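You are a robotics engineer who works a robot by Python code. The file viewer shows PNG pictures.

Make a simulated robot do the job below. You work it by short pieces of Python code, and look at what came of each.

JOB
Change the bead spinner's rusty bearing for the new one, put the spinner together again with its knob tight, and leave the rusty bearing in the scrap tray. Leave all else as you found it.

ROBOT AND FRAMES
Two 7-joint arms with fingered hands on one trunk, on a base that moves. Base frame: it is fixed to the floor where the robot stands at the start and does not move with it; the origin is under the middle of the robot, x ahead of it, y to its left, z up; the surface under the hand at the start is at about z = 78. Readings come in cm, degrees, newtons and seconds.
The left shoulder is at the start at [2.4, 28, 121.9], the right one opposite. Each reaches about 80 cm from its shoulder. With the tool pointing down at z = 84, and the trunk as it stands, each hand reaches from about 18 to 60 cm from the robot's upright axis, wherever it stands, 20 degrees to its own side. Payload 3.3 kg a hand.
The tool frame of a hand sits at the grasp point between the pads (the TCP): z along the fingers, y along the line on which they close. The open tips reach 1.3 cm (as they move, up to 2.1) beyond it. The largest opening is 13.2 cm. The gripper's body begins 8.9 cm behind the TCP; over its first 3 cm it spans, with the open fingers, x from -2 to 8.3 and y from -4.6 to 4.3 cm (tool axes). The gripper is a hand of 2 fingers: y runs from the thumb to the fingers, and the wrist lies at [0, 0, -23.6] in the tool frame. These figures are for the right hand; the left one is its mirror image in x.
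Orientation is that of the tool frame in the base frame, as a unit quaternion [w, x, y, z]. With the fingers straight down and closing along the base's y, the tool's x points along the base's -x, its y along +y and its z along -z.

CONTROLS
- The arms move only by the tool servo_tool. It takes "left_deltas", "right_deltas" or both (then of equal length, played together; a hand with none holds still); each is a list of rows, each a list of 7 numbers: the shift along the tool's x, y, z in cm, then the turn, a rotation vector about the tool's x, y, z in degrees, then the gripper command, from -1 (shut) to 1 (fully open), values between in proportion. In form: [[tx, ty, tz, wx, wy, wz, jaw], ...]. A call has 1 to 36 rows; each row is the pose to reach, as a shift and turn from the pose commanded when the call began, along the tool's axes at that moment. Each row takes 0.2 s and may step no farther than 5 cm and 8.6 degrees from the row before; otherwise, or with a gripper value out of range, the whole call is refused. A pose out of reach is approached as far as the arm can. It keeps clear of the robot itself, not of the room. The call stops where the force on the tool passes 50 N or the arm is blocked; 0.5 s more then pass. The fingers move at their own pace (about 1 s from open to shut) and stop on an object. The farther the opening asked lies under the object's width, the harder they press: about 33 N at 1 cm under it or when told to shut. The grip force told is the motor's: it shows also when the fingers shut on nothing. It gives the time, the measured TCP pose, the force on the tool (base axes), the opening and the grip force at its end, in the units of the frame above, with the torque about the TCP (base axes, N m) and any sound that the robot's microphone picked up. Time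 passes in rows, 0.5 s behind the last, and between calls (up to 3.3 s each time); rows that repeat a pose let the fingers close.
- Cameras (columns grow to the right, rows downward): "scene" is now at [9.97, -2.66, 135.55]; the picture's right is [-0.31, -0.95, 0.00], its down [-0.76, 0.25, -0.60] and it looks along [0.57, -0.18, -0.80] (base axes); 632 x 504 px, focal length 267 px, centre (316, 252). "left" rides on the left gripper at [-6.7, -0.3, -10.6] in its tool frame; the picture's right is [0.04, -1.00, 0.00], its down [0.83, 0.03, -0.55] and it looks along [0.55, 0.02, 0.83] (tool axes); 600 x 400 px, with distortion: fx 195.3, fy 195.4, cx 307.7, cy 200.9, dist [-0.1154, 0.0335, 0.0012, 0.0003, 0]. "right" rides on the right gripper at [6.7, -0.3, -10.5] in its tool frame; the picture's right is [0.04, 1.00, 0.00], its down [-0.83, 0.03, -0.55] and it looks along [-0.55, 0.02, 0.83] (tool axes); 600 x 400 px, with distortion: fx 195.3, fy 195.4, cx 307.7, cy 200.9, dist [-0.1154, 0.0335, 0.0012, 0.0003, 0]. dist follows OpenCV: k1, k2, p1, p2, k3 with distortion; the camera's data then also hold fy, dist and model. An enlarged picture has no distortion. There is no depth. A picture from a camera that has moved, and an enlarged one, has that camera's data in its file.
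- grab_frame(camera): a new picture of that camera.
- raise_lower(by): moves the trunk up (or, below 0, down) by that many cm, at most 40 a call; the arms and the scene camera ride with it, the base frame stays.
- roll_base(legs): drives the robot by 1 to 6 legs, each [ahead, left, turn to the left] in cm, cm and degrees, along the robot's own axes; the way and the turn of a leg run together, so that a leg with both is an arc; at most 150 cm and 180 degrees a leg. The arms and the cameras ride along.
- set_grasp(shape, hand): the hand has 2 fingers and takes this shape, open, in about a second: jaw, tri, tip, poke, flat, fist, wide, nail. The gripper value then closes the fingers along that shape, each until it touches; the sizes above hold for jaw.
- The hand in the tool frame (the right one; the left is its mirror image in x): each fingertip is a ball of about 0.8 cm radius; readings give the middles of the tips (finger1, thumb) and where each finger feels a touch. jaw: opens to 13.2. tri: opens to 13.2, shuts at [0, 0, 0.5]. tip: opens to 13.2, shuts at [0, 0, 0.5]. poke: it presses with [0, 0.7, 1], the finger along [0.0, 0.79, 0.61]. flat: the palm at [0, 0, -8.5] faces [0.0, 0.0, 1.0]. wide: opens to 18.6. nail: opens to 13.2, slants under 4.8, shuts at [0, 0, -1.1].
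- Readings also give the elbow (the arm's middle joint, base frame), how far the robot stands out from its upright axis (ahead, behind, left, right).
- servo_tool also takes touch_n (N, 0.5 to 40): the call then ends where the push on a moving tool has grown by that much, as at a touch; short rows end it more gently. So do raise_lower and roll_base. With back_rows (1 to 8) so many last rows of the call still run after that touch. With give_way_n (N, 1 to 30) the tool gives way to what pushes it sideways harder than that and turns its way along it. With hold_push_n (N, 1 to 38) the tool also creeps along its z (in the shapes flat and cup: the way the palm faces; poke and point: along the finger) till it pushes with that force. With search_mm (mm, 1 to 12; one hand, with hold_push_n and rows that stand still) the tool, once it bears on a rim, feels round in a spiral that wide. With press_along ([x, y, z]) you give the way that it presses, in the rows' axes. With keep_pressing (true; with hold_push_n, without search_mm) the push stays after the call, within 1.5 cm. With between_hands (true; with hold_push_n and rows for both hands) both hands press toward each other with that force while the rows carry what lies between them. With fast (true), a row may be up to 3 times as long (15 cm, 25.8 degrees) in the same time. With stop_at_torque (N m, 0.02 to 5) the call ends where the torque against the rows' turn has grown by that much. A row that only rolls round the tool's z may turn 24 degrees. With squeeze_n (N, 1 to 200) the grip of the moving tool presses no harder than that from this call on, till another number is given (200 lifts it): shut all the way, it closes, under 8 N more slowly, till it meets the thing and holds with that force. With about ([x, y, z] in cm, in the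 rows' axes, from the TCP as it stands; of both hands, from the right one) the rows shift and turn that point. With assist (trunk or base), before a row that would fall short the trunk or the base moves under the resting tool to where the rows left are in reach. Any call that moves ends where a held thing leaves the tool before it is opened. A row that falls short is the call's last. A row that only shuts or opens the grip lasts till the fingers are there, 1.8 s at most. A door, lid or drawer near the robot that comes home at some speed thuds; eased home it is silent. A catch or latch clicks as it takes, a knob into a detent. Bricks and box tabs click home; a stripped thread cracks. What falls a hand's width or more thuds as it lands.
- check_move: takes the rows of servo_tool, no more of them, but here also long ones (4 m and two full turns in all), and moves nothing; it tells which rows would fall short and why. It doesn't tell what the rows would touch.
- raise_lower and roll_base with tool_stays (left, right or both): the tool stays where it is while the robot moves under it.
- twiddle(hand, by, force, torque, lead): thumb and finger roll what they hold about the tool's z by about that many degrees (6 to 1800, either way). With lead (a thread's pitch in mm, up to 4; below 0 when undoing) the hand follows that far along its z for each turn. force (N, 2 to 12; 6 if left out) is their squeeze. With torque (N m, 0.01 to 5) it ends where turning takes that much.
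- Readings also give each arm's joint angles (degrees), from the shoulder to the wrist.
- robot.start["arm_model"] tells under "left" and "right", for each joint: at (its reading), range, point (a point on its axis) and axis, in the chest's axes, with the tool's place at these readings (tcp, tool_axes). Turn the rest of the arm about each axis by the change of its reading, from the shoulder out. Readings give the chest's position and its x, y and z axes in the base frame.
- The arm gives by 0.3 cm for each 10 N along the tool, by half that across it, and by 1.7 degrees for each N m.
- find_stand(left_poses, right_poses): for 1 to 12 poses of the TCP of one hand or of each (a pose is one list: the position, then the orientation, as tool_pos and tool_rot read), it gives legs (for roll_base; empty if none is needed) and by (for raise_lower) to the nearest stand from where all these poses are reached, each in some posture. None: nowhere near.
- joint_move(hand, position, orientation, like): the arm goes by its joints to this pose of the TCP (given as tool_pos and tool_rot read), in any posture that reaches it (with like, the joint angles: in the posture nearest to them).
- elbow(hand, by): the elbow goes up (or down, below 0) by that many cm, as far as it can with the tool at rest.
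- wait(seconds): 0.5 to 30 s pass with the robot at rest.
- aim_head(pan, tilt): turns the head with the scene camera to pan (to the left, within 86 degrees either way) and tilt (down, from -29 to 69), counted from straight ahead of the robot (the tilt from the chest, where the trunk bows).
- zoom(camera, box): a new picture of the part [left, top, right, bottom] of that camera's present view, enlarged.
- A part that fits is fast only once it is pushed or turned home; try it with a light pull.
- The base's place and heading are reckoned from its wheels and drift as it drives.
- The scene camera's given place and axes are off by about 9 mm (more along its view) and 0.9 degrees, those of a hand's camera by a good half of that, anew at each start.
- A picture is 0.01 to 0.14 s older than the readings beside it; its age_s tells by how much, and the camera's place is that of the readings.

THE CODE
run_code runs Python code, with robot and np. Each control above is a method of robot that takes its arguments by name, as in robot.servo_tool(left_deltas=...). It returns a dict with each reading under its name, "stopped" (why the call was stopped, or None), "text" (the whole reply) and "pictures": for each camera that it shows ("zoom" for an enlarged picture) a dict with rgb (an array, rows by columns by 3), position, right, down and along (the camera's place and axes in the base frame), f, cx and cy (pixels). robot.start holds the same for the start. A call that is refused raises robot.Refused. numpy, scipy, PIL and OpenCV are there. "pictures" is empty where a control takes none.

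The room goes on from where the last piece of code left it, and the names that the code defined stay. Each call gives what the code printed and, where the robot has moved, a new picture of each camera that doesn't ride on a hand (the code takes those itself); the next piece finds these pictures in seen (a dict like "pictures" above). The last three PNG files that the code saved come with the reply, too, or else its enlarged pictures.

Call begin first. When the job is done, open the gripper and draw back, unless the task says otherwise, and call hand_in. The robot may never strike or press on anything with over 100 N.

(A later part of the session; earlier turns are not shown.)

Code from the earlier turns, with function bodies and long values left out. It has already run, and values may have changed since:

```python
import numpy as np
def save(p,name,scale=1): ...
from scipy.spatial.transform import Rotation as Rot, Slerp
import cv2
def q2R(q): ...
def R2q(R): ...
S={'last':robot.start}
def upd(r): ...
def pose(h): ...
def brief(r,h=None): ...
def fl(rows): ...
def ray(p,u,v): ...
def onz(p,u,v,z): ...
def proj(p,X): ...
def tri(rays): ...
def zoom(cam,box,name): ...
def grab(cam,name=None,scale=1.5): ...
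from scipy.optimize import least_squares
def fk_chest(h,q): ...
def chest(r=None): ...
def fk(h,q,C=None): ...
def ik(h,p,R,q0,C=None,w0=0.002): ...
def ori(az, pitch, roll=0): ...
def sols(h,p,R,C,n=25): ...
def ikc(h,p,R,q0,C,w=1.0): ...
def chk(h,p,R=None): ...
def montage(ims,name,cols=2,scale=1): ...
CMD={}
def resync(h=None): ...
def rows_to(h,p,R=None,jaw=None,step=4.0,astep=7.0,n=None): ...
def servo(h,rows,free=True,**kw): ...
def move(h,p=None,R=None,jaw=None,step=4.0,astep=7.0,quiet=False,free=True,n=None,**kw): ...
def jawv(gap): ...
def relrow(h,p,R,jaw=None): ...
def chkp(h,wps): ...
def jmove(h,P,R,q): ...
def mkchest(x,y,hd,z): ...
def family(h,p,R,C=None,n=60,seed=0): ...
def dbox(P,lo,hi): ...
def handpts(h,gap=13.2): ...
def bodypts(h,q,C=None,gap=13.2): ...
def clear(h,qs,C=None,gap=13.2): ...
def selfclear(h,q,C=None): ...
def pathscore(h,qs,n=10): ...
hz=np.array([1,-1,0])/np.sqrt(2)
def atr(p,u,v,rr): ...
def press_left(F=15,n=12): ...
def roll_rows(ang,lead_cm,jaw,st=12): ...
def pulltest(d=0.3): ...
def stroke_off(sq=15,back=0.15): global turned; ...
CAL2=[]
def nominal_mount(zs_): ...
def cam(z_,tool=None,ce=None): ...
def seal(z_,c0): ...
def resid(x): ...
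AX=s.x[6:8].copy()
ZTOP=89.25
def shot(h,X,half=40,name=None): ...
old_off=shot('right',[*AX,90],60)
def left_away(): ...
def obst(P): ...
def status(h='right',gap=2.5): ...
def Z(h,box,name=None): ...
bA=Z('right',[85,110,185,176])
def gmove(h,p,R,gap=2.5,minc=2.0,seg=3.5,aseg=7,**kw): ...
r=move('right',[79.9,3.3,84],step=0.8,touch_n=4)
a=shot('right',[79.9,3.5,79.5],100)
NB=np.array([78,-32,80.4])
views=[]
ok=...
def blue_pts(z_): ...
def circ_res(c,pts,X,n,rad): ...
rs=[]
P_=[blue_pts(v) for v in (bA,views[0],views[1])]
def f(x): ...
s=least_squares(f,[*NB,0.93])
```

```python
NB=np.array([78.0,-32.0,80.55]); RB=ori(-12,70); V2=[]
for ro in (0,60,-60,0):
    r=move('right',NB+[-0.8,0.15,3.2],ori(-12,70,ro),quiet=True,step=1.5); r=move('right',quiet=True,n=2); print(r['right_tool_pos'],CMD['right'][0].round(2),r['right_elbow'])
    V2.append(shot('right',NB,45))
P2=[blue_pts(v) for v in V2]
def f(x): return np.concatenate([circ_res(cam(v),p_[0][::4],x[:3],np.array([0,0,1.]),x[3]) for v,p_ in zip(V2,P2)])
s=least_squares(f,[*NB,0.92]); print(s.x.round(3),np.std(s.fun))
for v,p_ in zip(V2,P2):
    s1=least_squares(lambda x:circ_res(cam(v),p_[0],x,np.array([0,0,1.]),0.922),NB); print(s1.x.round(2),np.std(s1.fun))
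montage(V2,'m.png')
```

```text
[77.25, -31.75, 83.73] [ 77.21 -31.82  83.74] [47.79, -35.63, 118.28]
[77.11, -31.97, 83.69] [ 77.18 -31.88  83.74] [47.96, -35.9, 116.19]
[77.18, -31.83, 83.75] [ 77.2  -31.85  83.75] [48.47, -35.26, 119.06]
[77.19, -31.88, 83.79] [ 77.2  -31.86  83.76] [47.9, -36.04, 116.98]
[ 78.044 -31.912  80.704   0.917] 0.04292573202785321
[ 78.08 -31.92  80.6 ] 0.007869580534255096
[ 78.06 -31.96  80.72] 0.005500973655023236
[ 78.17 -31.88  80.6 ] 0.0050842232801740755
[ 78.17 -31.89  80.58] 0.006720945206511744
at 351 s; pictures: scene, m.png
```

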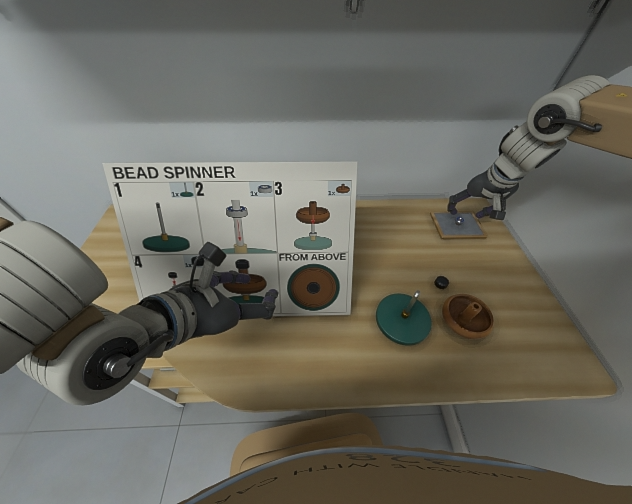

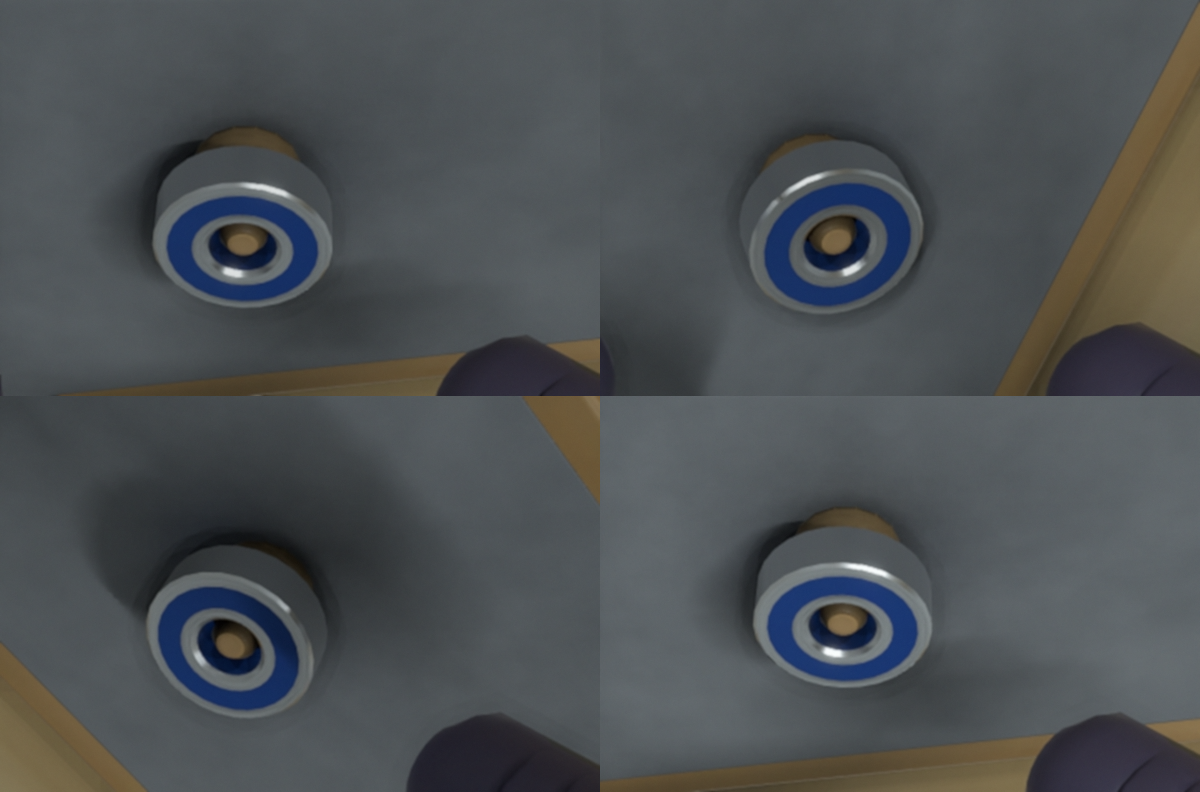

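```python
NB=np.array([78.08,-31.91,80.66])
I0=(np.zeros(3),np.eye(3))
def edge_pts(z_,c0,r0,r1,g,angles,asp=1.0):
    pts=[]
    for a in np.radians(angles):
        rr=np.arange(r0,r1,0.25); xs=c0[0]+rr*np.cos(a); ys=c0[1]+rr*np.sin(a)*asp
        v=cv2.remap(g.astype(np.float32),xs.astype(np.float32)[None],ys.astype(np.float32)[None],cv2.INTER_LINEAR)[0]
        i=np.argmax(np.gradient(v)); pts.append([xs[i],ys[i]])
    return np.array(pts)
im=np.asarray(old_off['rgb']).astype(float); g=cv2.GaussianBlur(im[...,0]-im[...,2],(0,0),1)
pts=edge_pts(old_off,(240,274),54,72,g,np.r_[0:360:6],0.86)
c=cam(old_off,tool=I0)
s1=least_squares(lambda x:circ_res(c,pts,x,np.array([0,0,1.]),0.922),[0,0,0],loss='soft_l1',f_scale=0.01); print('old top in tool',s1.x.round(2),np.median(np.abs(s1.fun)))
OLDTOP=s1.x
mid=NB-[0,0,0.35]; tgt=mid-RB@np.array([0,-0.04,0.42]); print(tgt)
r=move('right',tgt+[0,0,2],RB,jaw=jawv(3.6),step=1,quiet=True)
r=move('right',tgt,RB,step=0.4,touch_n=2.5)
a=shot('right',NB,60); pa=blue_pts(a)
nrm=CMD['right'][1].T@np.array([0,0,1.])
s1=least_squares(lambda x:circ_res(cam(a,tool=I0),pa[0],x,nrm,0.922),[0,0,0]); print('new top in tool',s1.x.round(2),'mid',(s1.x-0.35*nrm).round(2),r['right_fingertips'])
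montage([a,shot('scene',NB,30)],'m.png')
```

```text
old top in tool [-0.07 -0.04 -0.27] 0.004651677360530737
[ 77.94780707 -31.8410079   80.7046709 ]
right pos [78.05, -32.03, 80.66] rot [0.171, 0.103, 0.98, -0.019] F [-0.4, -0.6, 0.5] T [0.01, -0.02, -0.02] gap 3.76 gf 0.0 J [92.5, 43.1, -109.7, 58.1, -57.9, -2.4, 39.3]
t 353.6 stopped: None
new top in tool [-0.25 -0.01  0.14] mid [-0.13 -0.01  0.46] [[0.02, 2.59, 0.53], [-0.03, -2.59, 0.41]]
at 354 s; pictures: scene, m.png
```

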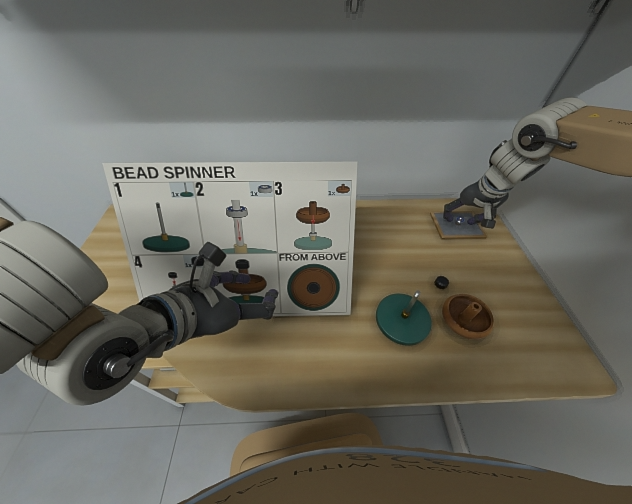

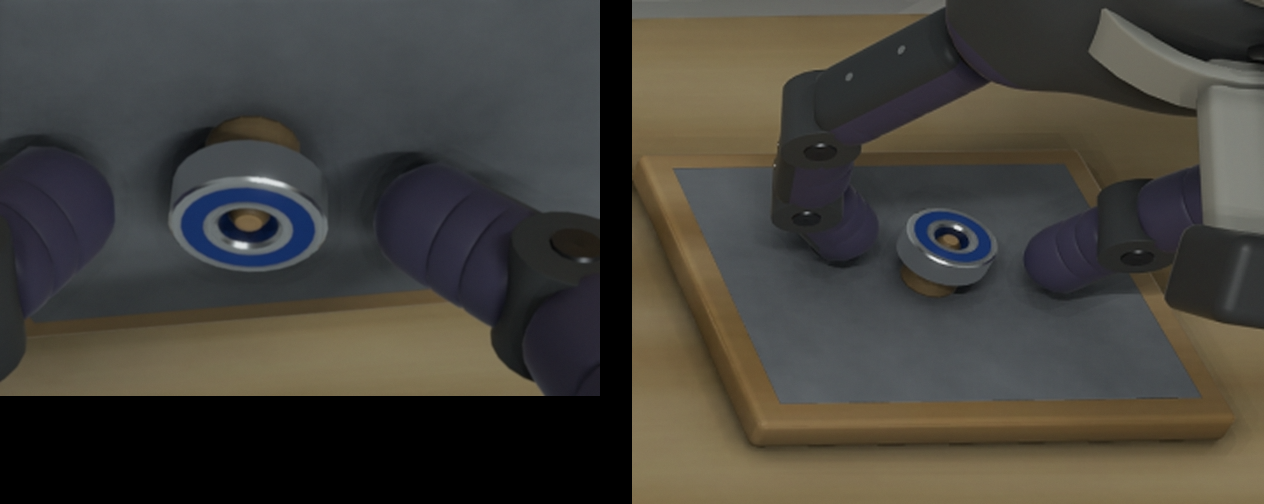

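```python
servo('right',[[-0.05,0,0,0,0,0,jawv(2.7)]]*3,free=False)
r=servo('right',[[0,0,0,0,0,0,-1]]*5,free=False,squeeze_n=14); brief(r,'right'); print(r.get('right_touch'),r['right_fingertips'])
def inhand(z_,n0):
    p_=blue_pts(z_); c=cam(z_,tool=I0)
    s1=least_squares(lambda x:circ_res(c,p_[0],x[:3],Rot.from_rotvec([x[3],x[4],0],degrees=True).as_matrix()@n0,0.922),[0,0,0,0,0],x_scale=[1,1,1,20,20])
    n=Rot.from_rotvec([*s1.x[3:],0],degrees=True).as_matrix()@n0
    print('top',s1.x[:3].round(2),'tilt',s1.x[3:].round(1),'mid',(s1.x[:3]-0.35*n).round(2),'res',np.std(s1.fun).round(4)); return s1.x[:3],n
N0=RB.T@np.array([0,0,1.])
a=shot('right',NB,45); inhand(a,N0)
r=move('right',CMD['right'][0]+[0,0,2.0],step=0.25,touch_n=5,free=False)
b=shot('right',CMD['right'][0],45); inhand(b,N0); print(r.get('right_touch'))
montage([a,b,shot('scene',NB,30)],'m.png')
```

```text
right pos [78.11, -31.85, 80.86] rot [0.171, 0.103, 0.98, -0.019] F [0.2, -0.3, -0.3] T [0.02, 0.01, 0.02] gap 1.95 gf 13.5 J [92.6, 43.0, -109.7, 57.9, -58.0, -2.3, 39.3]
t 357.1 stopped: None
[[-0.05, 1.03, 0.43], [0.05, -1.06, 0.46]] [[-0.02, 1.51, 0.45], [-0.12, -1.58, 0.46]]
top [-0.26 -0.11  0.29] tilt [-0.4 -1.3] mid [-0.15 -0.11  0.63] res 0.0211
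right pos [77.97, -31.81, 82.76] rot [0.171, 0.103, 0.98, -0.019] F [-1.3, -0.2, 0.2] T [0.02, -0.02, 0.01] gap 1.95 gf 14.7 J [95.2, 43.8, -109.0, 59.5, -60.8, -2.4, 39.5]
t 359.3 stopped: None
top [-0.27 -0.11  0.3 ] tilt [-0.4 -1.3] mid [-0.16 -0.11  0.63] res 0.0213
[[-0.05, 0.98, 0.41], [0.04, -1.07, 0.39]]
at 359 s; pictures: scene, m.png
```

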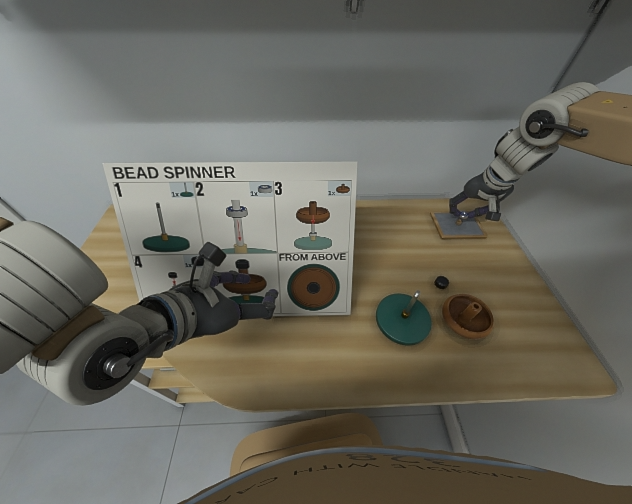

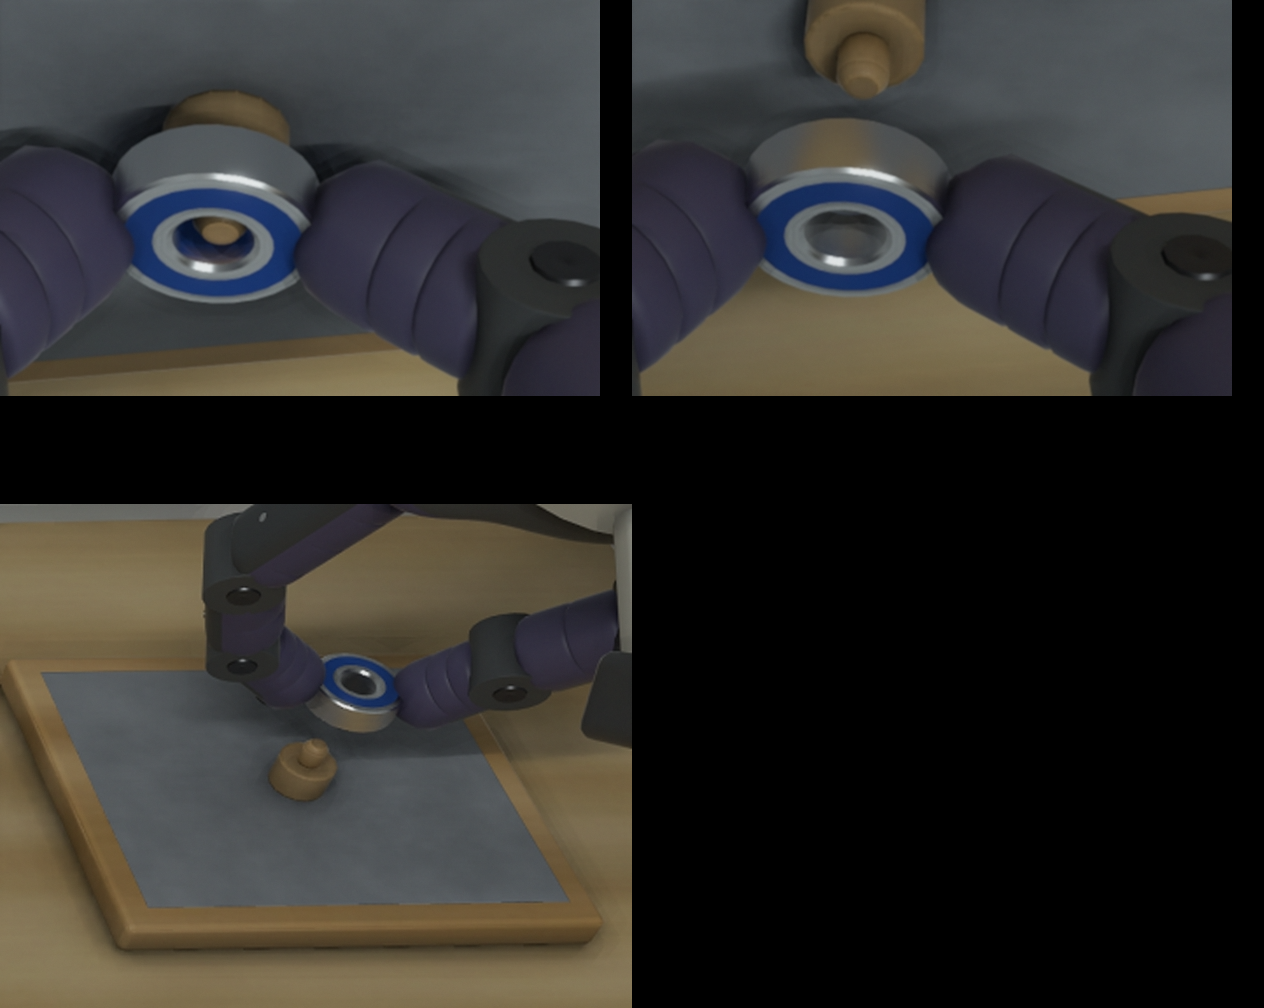

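```python
ok=gmove('right',[76.5,-28,85],ori(-10,70))
ok=ok and gmove('right',[72,-15,88],ori(-2,70))
ok=ok and gmove('right',[68,-13,91],ori(0,70))
if ok:
    r=upd(robot.roll_base(legs=[[-7,1,0]])); resync(); status()
    ok=gmove('right',[58,-11.5,95],ori(0,74))
if ok:
    r=upd(robot.roll_base(legs=[[0,0,-7]],tool_stays='right')); resync(); status()
    r=upd(robot.roll_base(legs=[[0,0,-7]],tool_stays='right')); resync(); status(); status('left',4)
```

```text
base [15.64, 5.95, 9.8] tcp [76.29, -27.94, 85.06] elbow [48.45, -35.42, 117.36] {'wall': (5.5, 17), 'shelf': (5.7, 15)} gap 1.95 None
  base [15.64, 5.95, 9.8] tcp [72.07, -15.0, 88.15] elbow [50.42, -30.92, 119.66] {'shelf': (4.4, 15)} gap 1.82 None
  base [15.64, 5.95, 9.8] tcp [67.95, -12.97, 90.93] elbow [49.14, -31.02, 124.04] {'board': (7.0, 4), 'shelf': (6.0, 15)} gap 1.92 None
  base [8.33, 5.72, 9.7] tcp [61.06, -13.19, 90.89] elbow [42.12, -31.16, 123.88] {'board': (7.8, 4), 'spinner': (8.1, 10)} gap 1.92 None
  base [8.34, 5.72, 9.7] tcp [57.9, -11.69, 95.04] elbow [40.8, -29.94, 128.06] {'board': (8.5, 2), 'spinner': (7.8, 0)} gap 1.92 None
  base [8.49, 5.46, 2.3] tcp [57.88, -11.71, 95.0] elbow [38.28, -28.5, 128.28] {'board': (8.5, 2), 'spinner': (7.9, 0)} gap 1.92 None
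  base [8.62, 5.7, -4.5] tcp [57.9, -11.7, 95.05] elbow [35.17, -26.76, 127.66] {'board': (8.6, 2), 'spinner': (7.8, 0)} gap 1.72 None
  base [8.62, 5.7, -4.5] tcp [44.06, 7.38, 91.96] elbow [42.27, 37.71, 119.66] {} gap 3.8 None
at 375 s; pictures: scene
```

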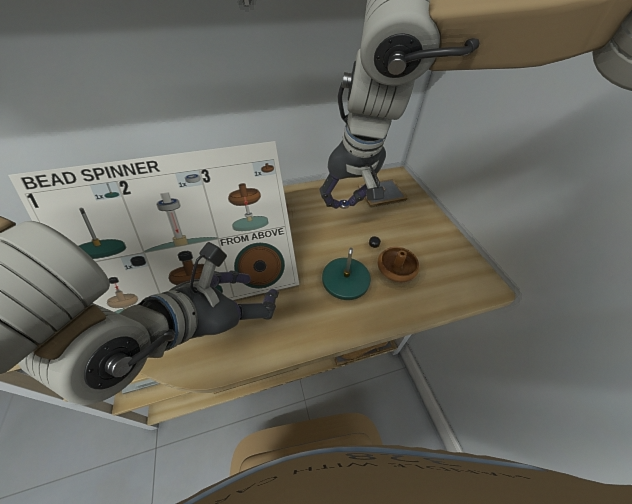

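```python
r=upd(robot.roll_base(legs=[[0.45,-5.5,0]])); resync(); status(); print(r.get('right_touch'),r['right_fingertips'],r['right_grasp_force'])
b=shot('right',CMD['right'][0],45); inhand(b,N0)
r=move('right',[52,-12.5,94],ori(0,70),step=2); status(); r=move('right',quiet=True,n=2)
v1=shot('right',[*AX,88],75)
montage([b,v1,shot('scene',[*AX,89],45)],'m.png'); print(proj(cam(v1),[*AX,ZTOP]))
```

```text
base [8.42, 0.34, -4.2] tcp [57.96, -17.52, 94.89] elbow [35.49, -32.2, 127.48] {'spinner': (8.3, 0), 'wall': (8.8, 17)} gap 1.72 None
[[0.02, 1.04, 0.53], [0.01, -1.1, 0.34]] [[0.03, 1.54, 0.51], [0.0, -1.65, 0.5]] 14.4
top [-0.26 -0.1   0.34] tilt [-1.3 -1.5] mid [-0.15 -0.09  0.68] res 0.0229
right pos [51.95, -12.39, 93.92] rot [0.171, 0.0, 0.985, -0.002] F [0.4, 0.7, 0.3] T [0.02, 0.01, 0.0] gap 1.74 gf 14.0 J [117.7, 7.3, -107.2, 101.2, -71.5, 2.2, 89.4]
t 377.8 stopped: None
  base [8.42, 0.36, -4.2] tcp [51.95, -12.39, 93.92] elbow [35.62, -31.04, 127.55] {'spinner': (3.8, 0)} gap 1.74 None
[258.61690373 267.19617638]
at 378 s; pictures: scene, m.png
```

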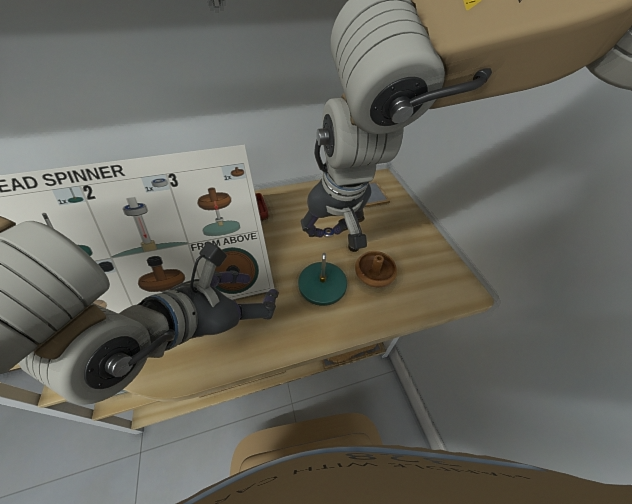

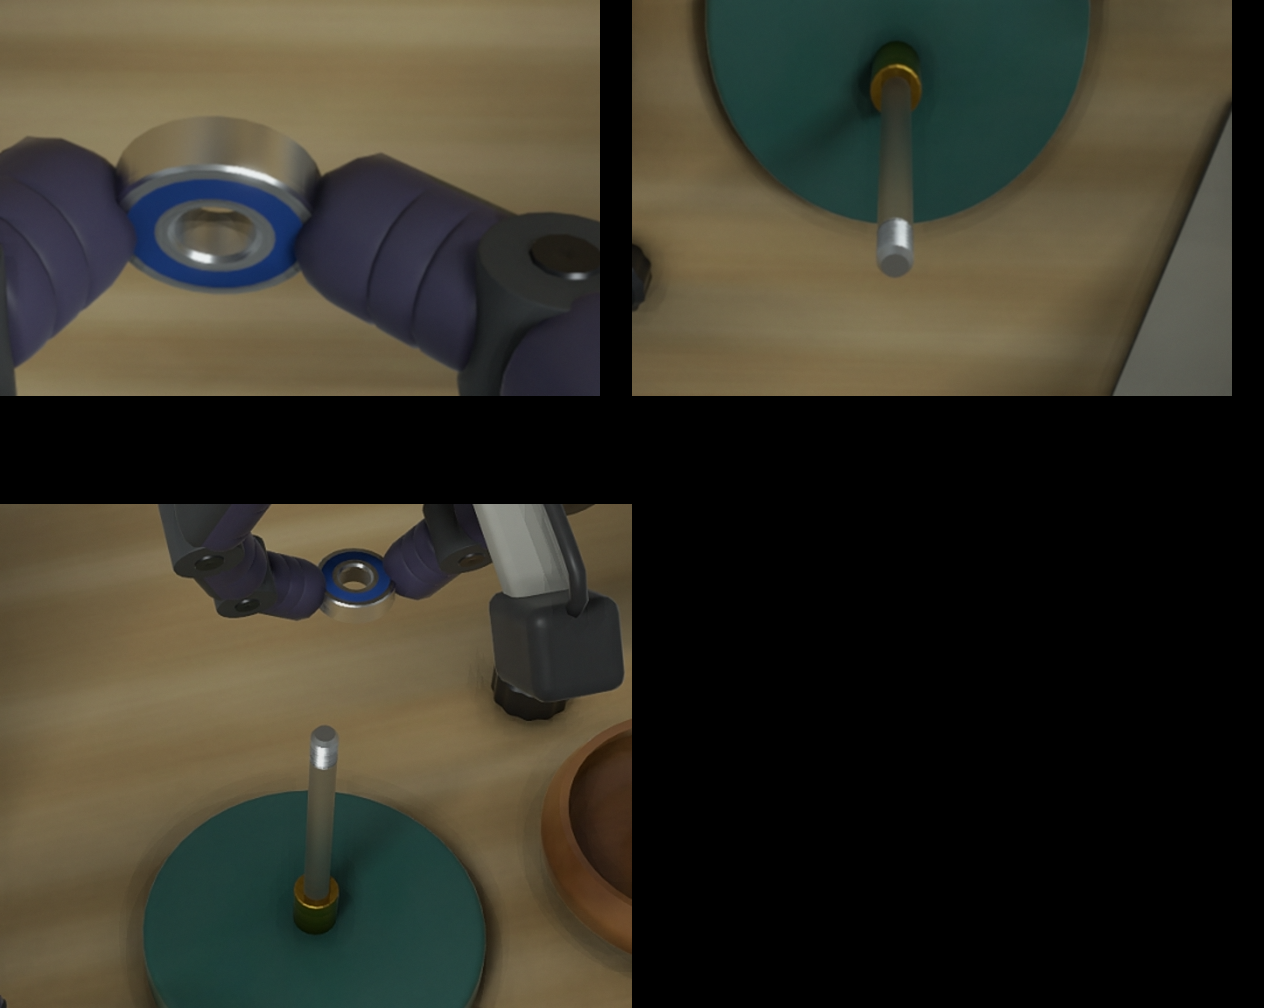

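```python
print('shaft top',onz(cam(v1),263,265,ZTOP).round(2))
AX=onz(cam(v1),263,265,ZTOP)[:2]
HL=np.array([*AX,80.8])-hz*4.1
resync('left')
r=move('left',HL-hz*5+[0,0,7],ori(-45,30),step=2.5); print(r['left_elbow'])
BM=np.array([-0.1,-0.06,0.5])  # bearing middle in the tool frame
RI=ori(5,70)
def btcp(z,d=(0,0)): return np.array([AX[0]+d[0],AX[1]+d[1],z])-RI@BM
r=move('right',btcp(93),RI,step=1,quiet=True); r=move('right',btcp(91.0),RI,step=0.5,touch_n=2)
a=shot('right',[*AX,89],50); b=shot('left',[*AX,89],60); c_=shot('scene',[*AX,89.5],25)
montage([a,b,c_],'m.png'); print(proj(cam(a),[*AX,ZTOP]))
```

```text
shaft top [ 50.6  -11.43  89.25]
left pos [43.95, -4.95, 87.74] rot [0.46, 0.329, 0.803, -0.189] F [0.5, -0.6, 0.4] T [0.0, -0.01, 0.03] gap 3.8 gf 0.0 J [96.9, 4.0, -137.8, 128.9, 14.8, -73.6, -159.7]
t 379.8 stopped: None
[42.6, 25.85, 116.4]
right pos [50.37, -11.45, 91.53] rot [0.174, -0.043, 0.984, 0.007] F [0.2, 0.3, 0.6] T [-0.02, 0.03, -0.02] gap 1.76 gf 14.3 J [114.9, 7.3, -108.3, 106.1, -68.9, -2.8, 89.1]
t 382.3 stopped: None
[236.01175275 244.19550496]
at 382 s; pictures: scene, m.png
```

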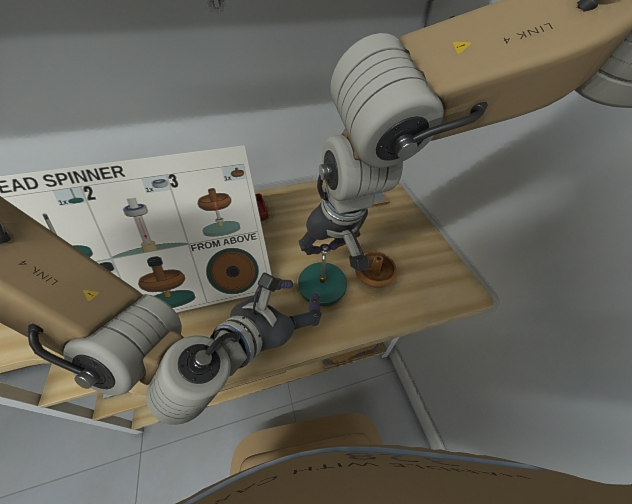

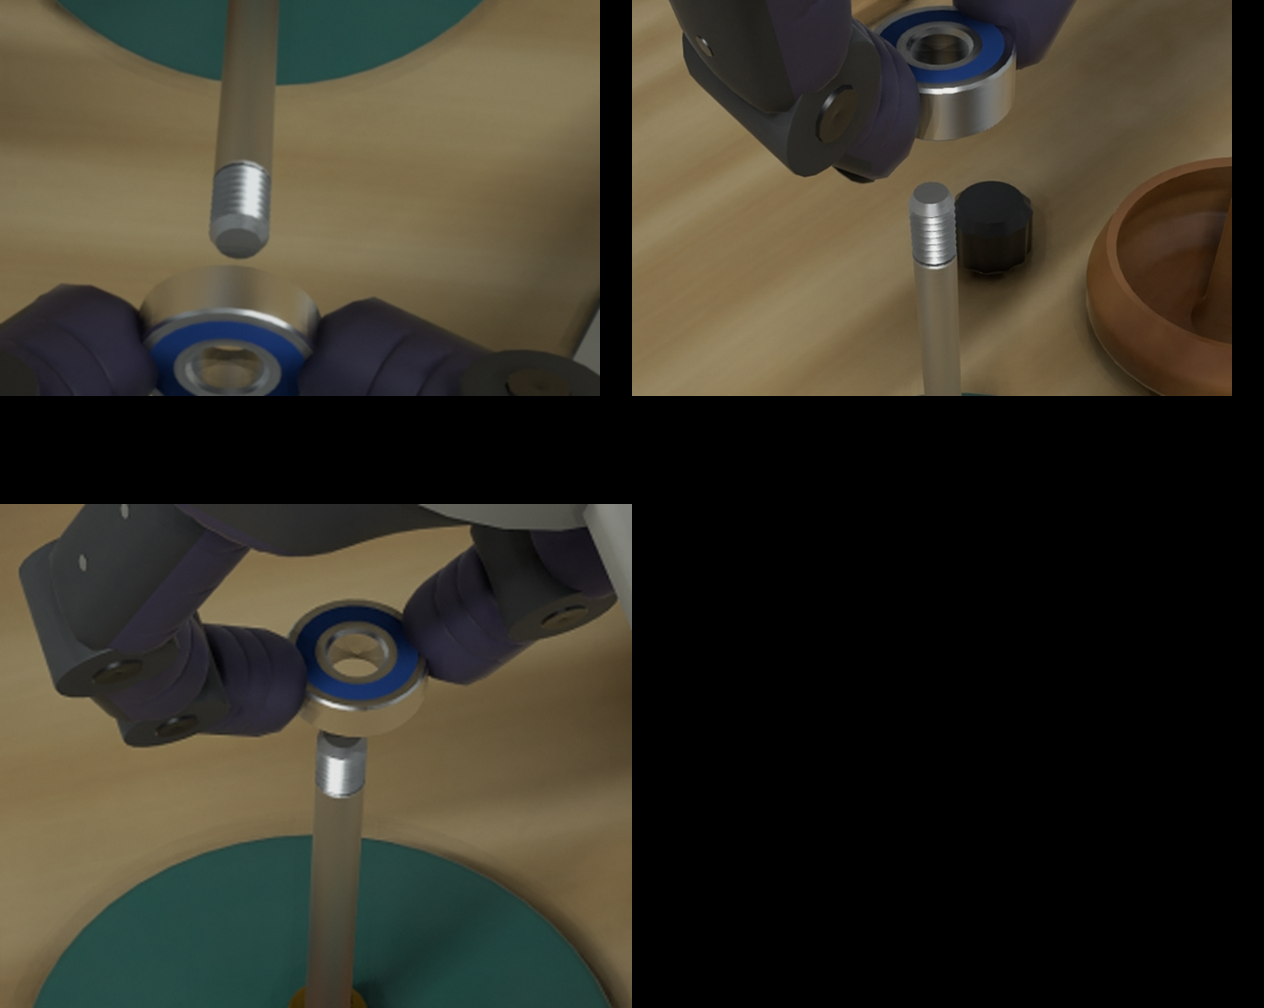

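```python
D=np.array([0.2,0.08])
r=move('right',CMD['right'][0]+[D[0],D[1],-0.6],step=0.3,free=False,touch_n=2)
a=shot('right',[*AX,89.5],50); b=shot('left',[*AX,89],60); c_=shot('scene',[*AX,89.5],25)
montage([a,b,c_],'m.png'); print(CMD['right'][0])
```

```text
right pos [50.44, -11.41, 90.76] rot [0.175, -0.043, 0.984, 0.006] F [0.0, 0.1, -0.2] T [0.02, 0.0, 0.0] gap 1.86 gf 13.5 J [114.0, 7.1, -108.7, 105.8, -68.5, -3.7, 88.9]
t 383.4 stopped: None
[ 50.53479203 -11.32526689  90.85451544]
at 383 s; pictures: scene, m.png
```

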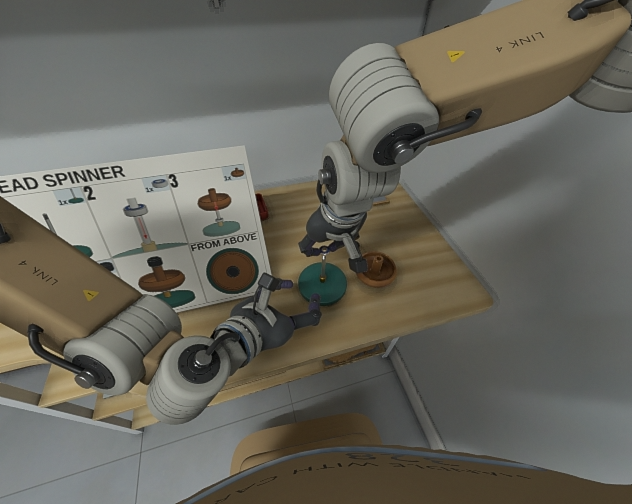

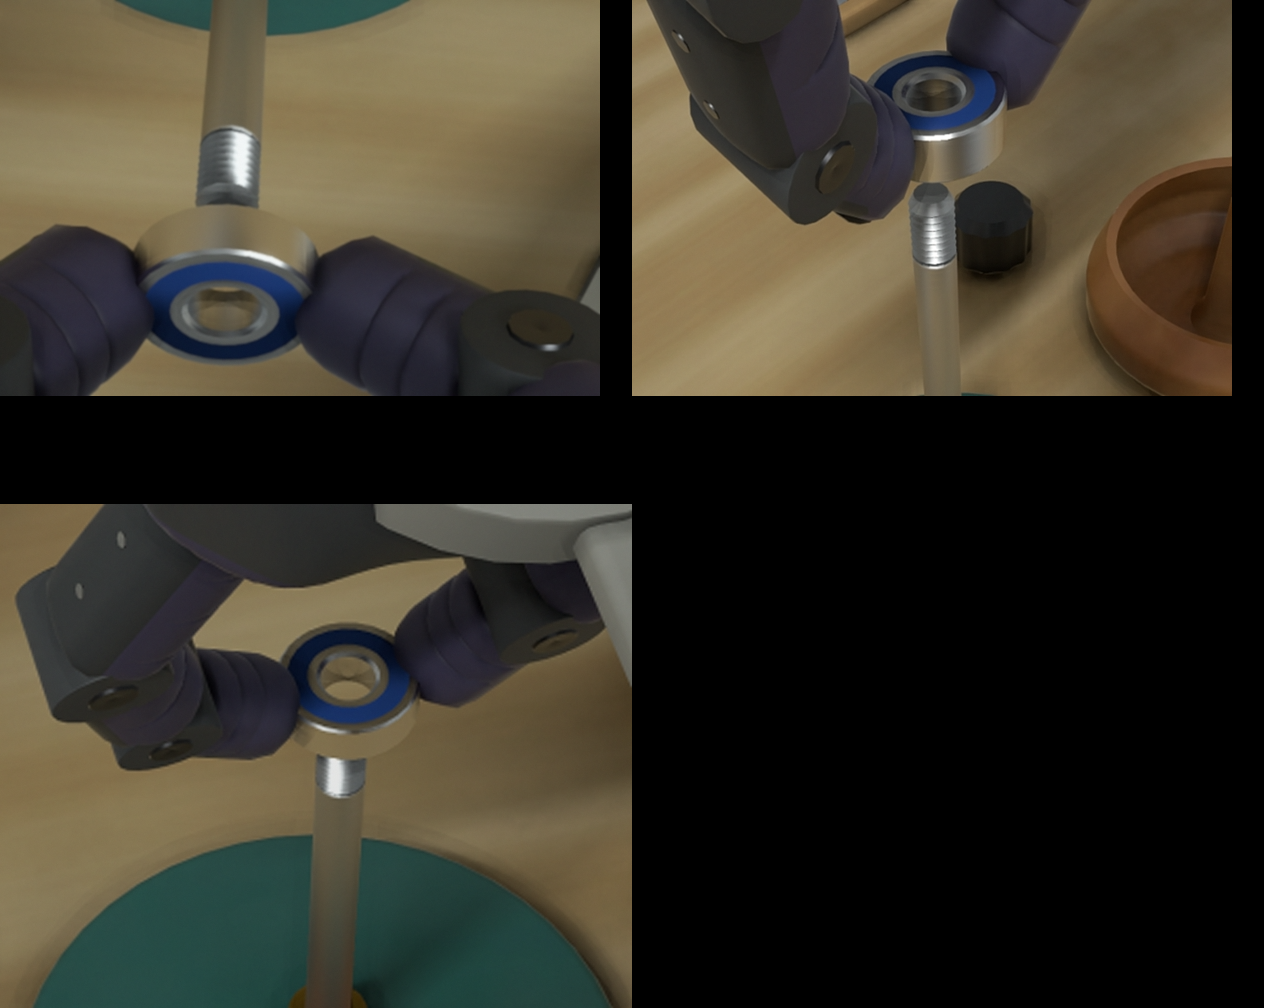

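```python
r=move('right',CMD['right'][0]+[0.14,-0.01,-0.3],step=0.2,free=False,touch_n=2)
PI=CMD['right'][0].copy()
r=move('right',PI+[0,0,-2.0],step=0.12,free=False,touch_n=2); print(CMD['right'][0])
a=shot('right',[*AX,89],50); b=shot('left',[*AX,88.5],60); c_=shot('scene',[*AX,88.5],25)
montage([a,b,c_],'m.png')
```

```text
right pos [50.69, -11.39, 90.73] rot [0.175, -0.043, 0.984, 0.006] F [-0.3, 0.4, 0.3] T [0.01, 0.0, 0.04] gap 1.86 gf 13.8 J [113.6, 6.9, -109.0, 105.0, -68.3, -3.8, 88.3]
t 384.2 stopped: None
right pos [50.88, -11.34, 89.66] rot [0.175, -0.043, 0.984, 0.006] F [0.2, -0.8, 1.1] T [-0.01, 0.04, 0.03] gap 1.86 gf 14.2 J [112.4, 6.6, -109.6, 104.5, -67.8, -5.0, 88.0]
t 386.6 stopped: stopped in row 9 (right hand): the force on the tool changed by as much as was asked; the commanded pose now lies on the row's line, as far along as the tool got
[ 50.88 -11.34  89.66]
at 387 s; pictures: scene, m.png
```

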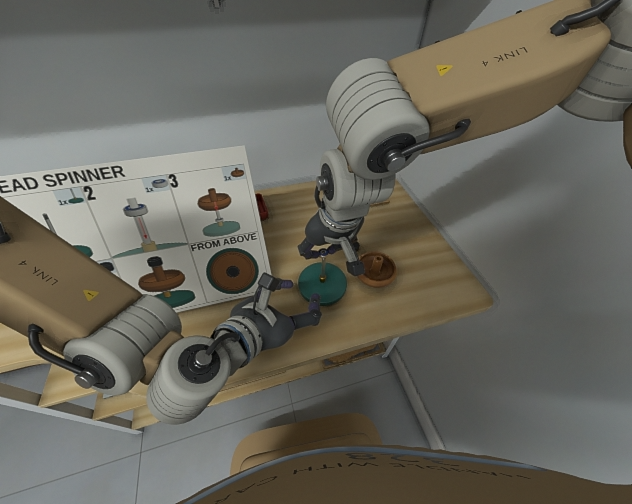

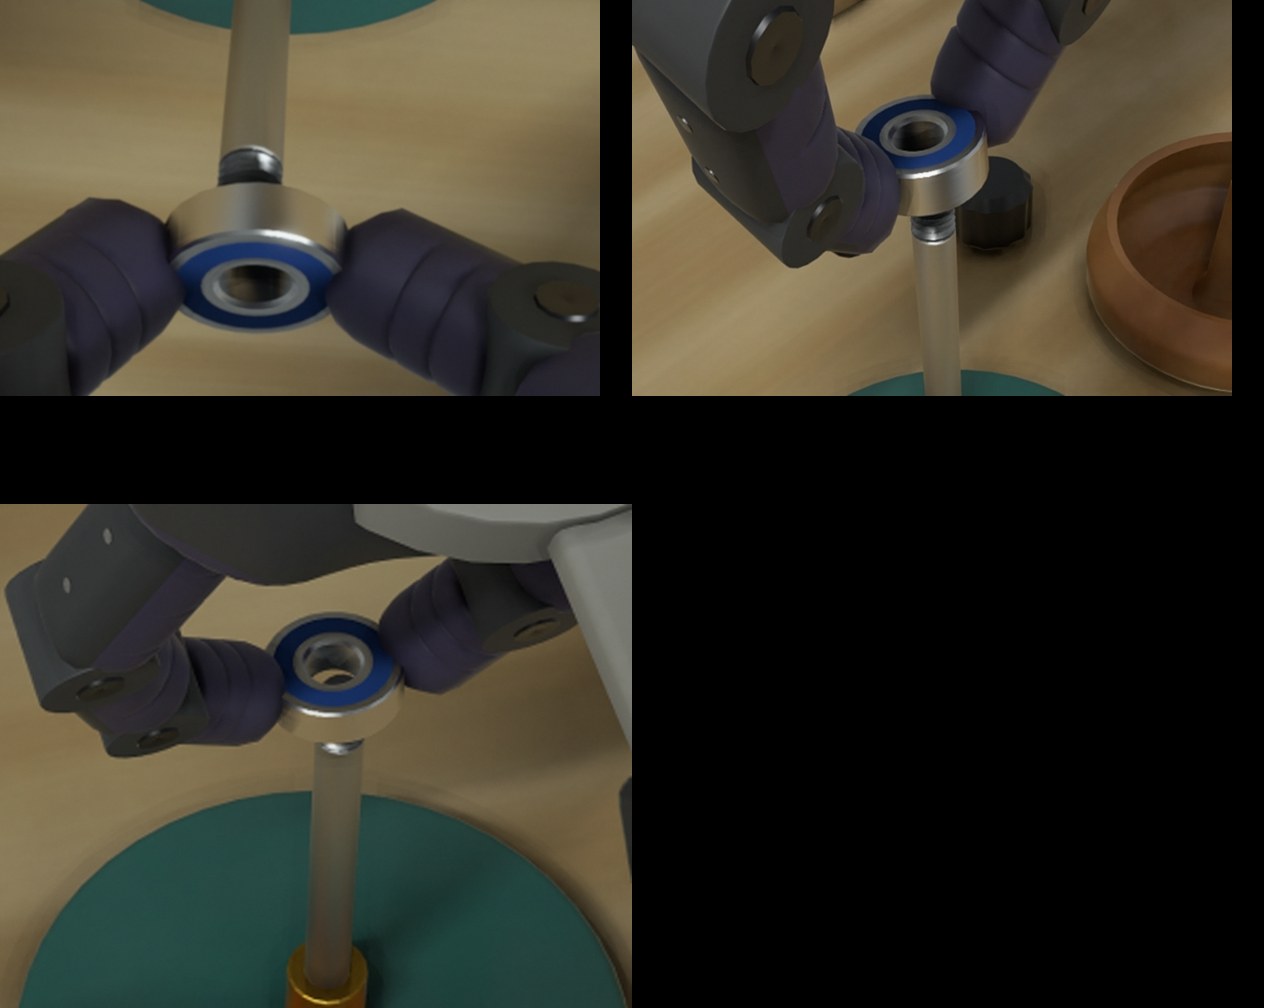

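```python
r=move('right',CMD['right'][0]+[-0.11,-0.14,0.0],step=0.05,free=False)
r=servo('right',[[0,0,0,0,0,0,-1]]*4,free=False); brief(r,'right')
a0=shot('right',[*AX,89],50); b0=shot('left',[*AX,88.5],60)
r=move('right',CMD['right'][0]+[0,0,-1.5],step=0.1,free=False,touch_n=2.5); print(CMD['right'][0])
a=shot('right',[*AX,89],50); b=shot('left',[*AX,88.5],60)
montage([a0,b0,a,b],'m.png')
```

```text
right pos [50.45, -11.53, 89.82] rot [0.175, -0.043, 0.984, 0.007] F [0.7, 0.7, 0.1] T [-0.01, -0.02, 0.01] gap 1.86 gf 14.2 J [112.4, 7.0, -109.5, 105.4, -67.9, -5.3, 88.4]
t 387.6 stopped: None
right pos [50.46, -11.53, 89.83] rot [0.175, -0.043, 0.984, 0.007] F [-0.2, 1.4, 0.5] T [-0.03, -0.01, -0.01] gap 1.86 gf 13.5 J [112.4, 7.0, -109.5, 105.3, -67.9, -5.2, 88.4]
t 388.5 stopped: None
right pos [50.53, -11.48, 88.57] rot [0.175, -0.043, 0.984, 0.007] F [3.2, 0.9, 0.0] T [0.04, -0.01, -0.04] gap 1.79 gf 13.7 J [110.9, 6.8, -110.3, 105.1, -67.3, -7.0, 88.2]
t 391.6 stopped: stopped in row 13 (right hand): the force on the tool changed by as much as was asked; the commanded pose now lies on the row's line, as far along as the tool got
[ 50.53 -11.48  88.57]
at 392 s; pictures: scene, m.png
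```

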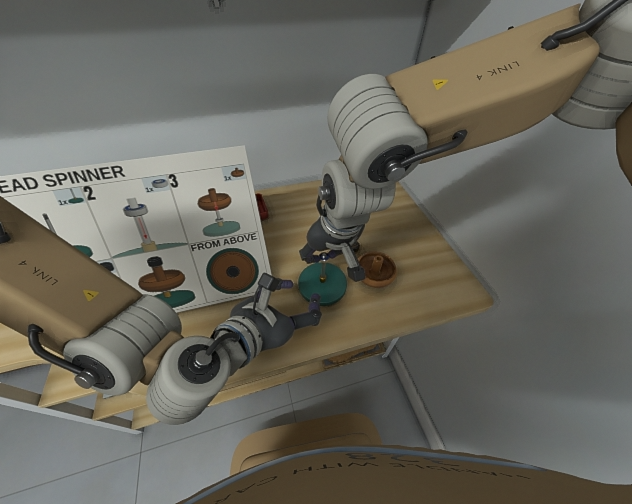

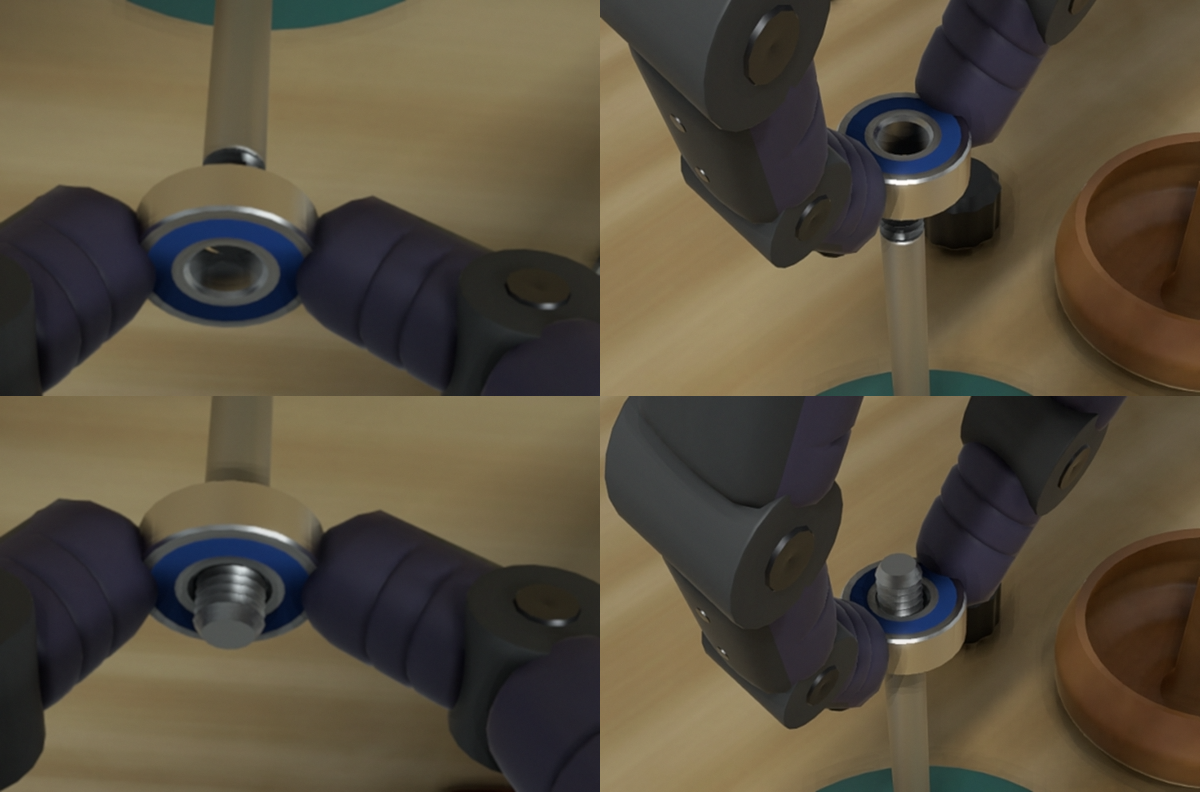

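```python
def slide(zgoal,dz=0.8,touch=4,k=0.02,maxit=20,step=0.2):
    for it in range(maxit):
        F=np.array(S['last']['right_force']); P=CMD['right'][0]
        if P[2]<=zgoal+0.02: break
        c=np.clip(k*F[:2]*(np.abs(F[:2])>0.8),-0.08,0.08)
        r=move('right',[P[0]+c[0],P[1]+c[1],max(zgoal,P[2]-dz)],step=step,free=False,touch_n=touch,quiet=True)
        st=r['stopped']
        r=servo('right',[[0,0,0,0,0,0,-1]]*3,free=False)
        print(r['right_tool_pos'],r['right_force'],r['right_finger_gap'],'STOP' if st else '')
        if r['right_force'][2]>2.5: break
slide(83.0)
a=shot('right',[*AX,82],60); b=shot('left',[*AX,82],60); c_=shot('scene',[*AX,84],40)
montage([a,b,c_],'m.png')
```

```text
[50.62, -11.46, 87.98] [-0.1, 0.6, 0.7] 1.79 
[50.54, -11.49, 86.99] [-0.2, 0.3, 0.4] 1.79 
[50.6, -11.46, 86.26] [-0.6, 0.1, 0.4] 1.79 
[50.59, -11.47, 85.56] [-0.9, 0.5, 0.5] 1.79 
[50.75, -11.44, 84.77] [0.8, 0.3, -0.5] 1.79 
[50.66, -11.5, 83.89] [-1.1, 0.8, -0.2] 1.79 
[50.56, -11.46, 83.16] [-0.9, 0.2, 0.1] 1.79
at 405 s; pictures: scene, m.png
```

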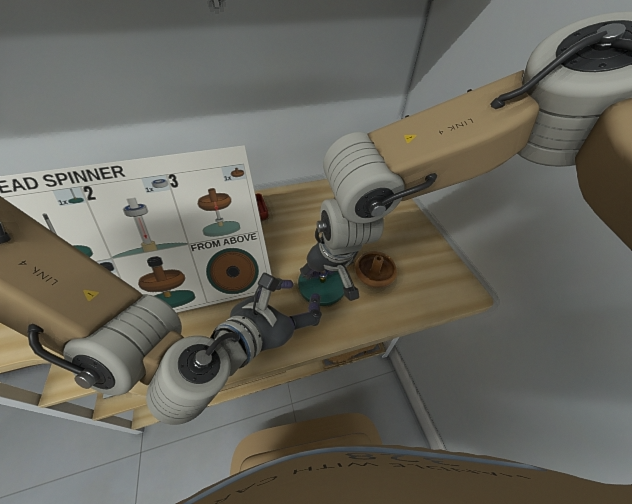

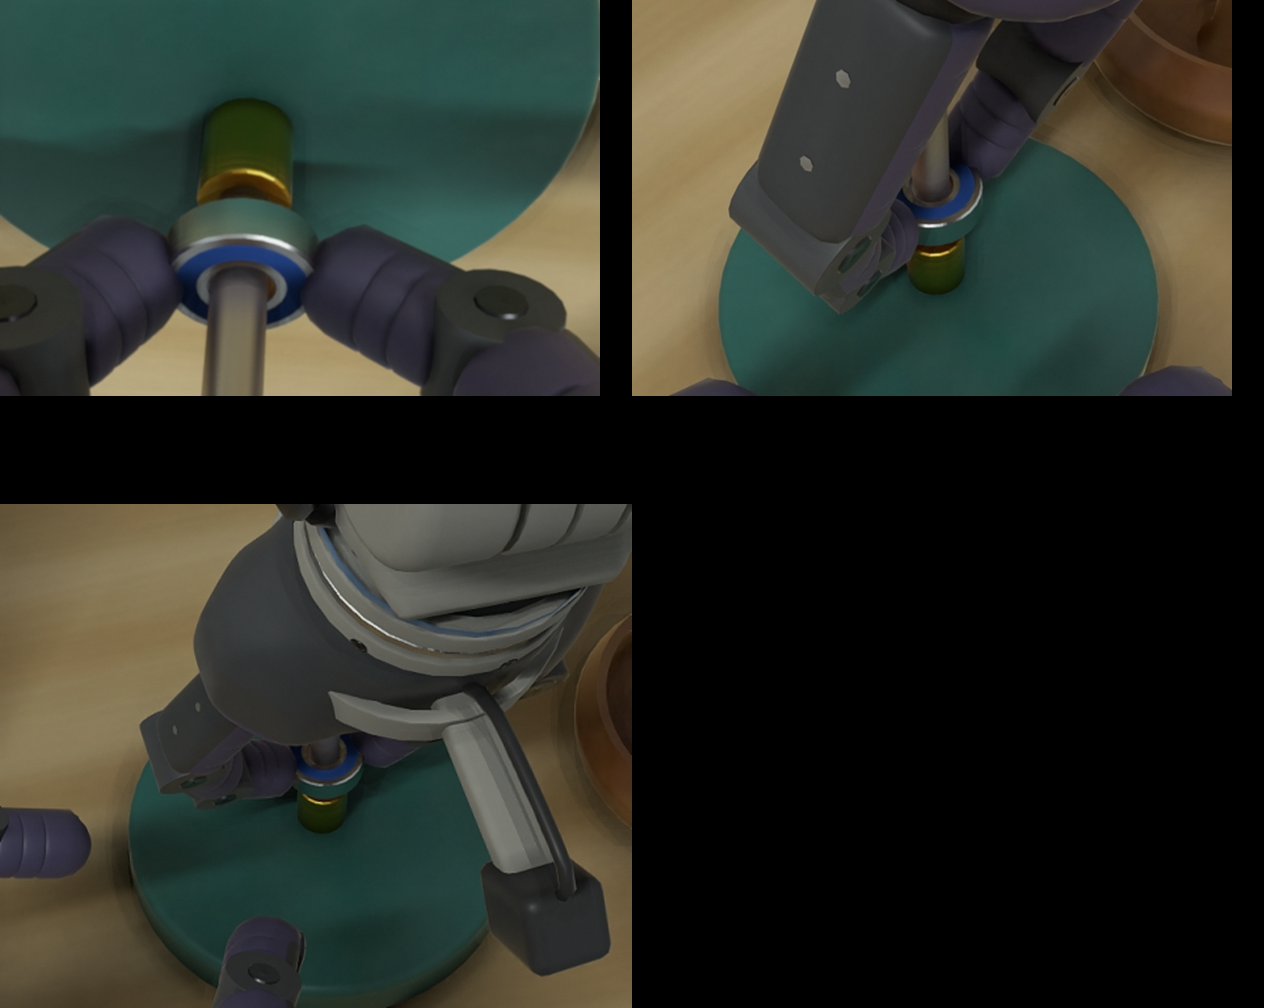

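```python
r=move('right',CMD['right'][0]+[0,0,-1.6],step=0.12,free=False,touch_n=3)
dn=[float(x) for x in CMD['right'][1].T@np.array([0,0,-1.])]
r=servo('right',[[0,0,0,0,0,0,-1]]*8,hold_push_n=5,press_along=dn); brief(r,'right'); print(r['text'][-300:])
a=shot('right',[*AX,82],60)
up=CMD['right'][1].T@np.array([0,0,0.1])
r=servo('right',[[*up,0,0,0,-1]]*2+[[*up,0,0,0,jawv(2.8)]]*3+[[*up,0,0,0,jawv(3.6)]]*3,free=False)
b=shot('right',[*AX,82],60)
r=move('right',CMD['right'][0]+[0,0,11],step=1,touch_n=4)
montage([a,b,shot('left',[*AX,82],50),shot('scene',[*AX,84],35)],'m.png')
```

```text
right pos [50.55, -11.53, 82.17] rot [0.175, -0.043, 0.984, 0.007] F [0.3, -0.7, 1.5] T [-0.01, 0.0, 0.01] gap 1.8 gf 14.1 J [101.8, 5.2, -114.9, 100.8, -63.0, -15.1, 85.0]
t 408.0 stopped: stopped in row 12 (right hand): the force on the tool changed by as much as was asked; the commanded pose now lies on the row's line, as far along as the tool got
right pos [50.57, -11.52, 82.13] rot [0.175, -0.043, 0.984, 0.007] F [-0.4, -2.0, 4.5] T [0.02, 0.01, -0.01] gap 1.8 gf 13.7 J [101.7, 5.2, -114.9, 100.6, -63.0, -15.2, 84.9]
t 409.8 stopped: None
s z of: [90.0, -270.0]
trunk travel left (down, up): [-44.2, 31.9]
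robot x, y, heading: [8.42, 0.36, -4.2]
stands out: [44.6, 30.6, 35.4, 34.6]
chest position: [9.56, 0.09, 116.02]
chest axes: [[0.9963, -0.0766, -0.0396], [0.0766, 0.9971, 0.0], [0.0395, -0.0031, 0.9992]]
head pan, tilt: [-9.9, 50.0]
right pos [50.58, -11.39, 93.01] rot [0.175, -0.043, 0.984, 0.007] F [-0.5, 0.5, -0.2] T [0.01, 0.01, -0.02] gap 3.49 gf 0.0 J [115.5, 7.9, -105.7, 105.2, -71.2, -1.2, 87.9]
t 417.1 stopped: None
at 417 s; pictures: scene, m.png
```

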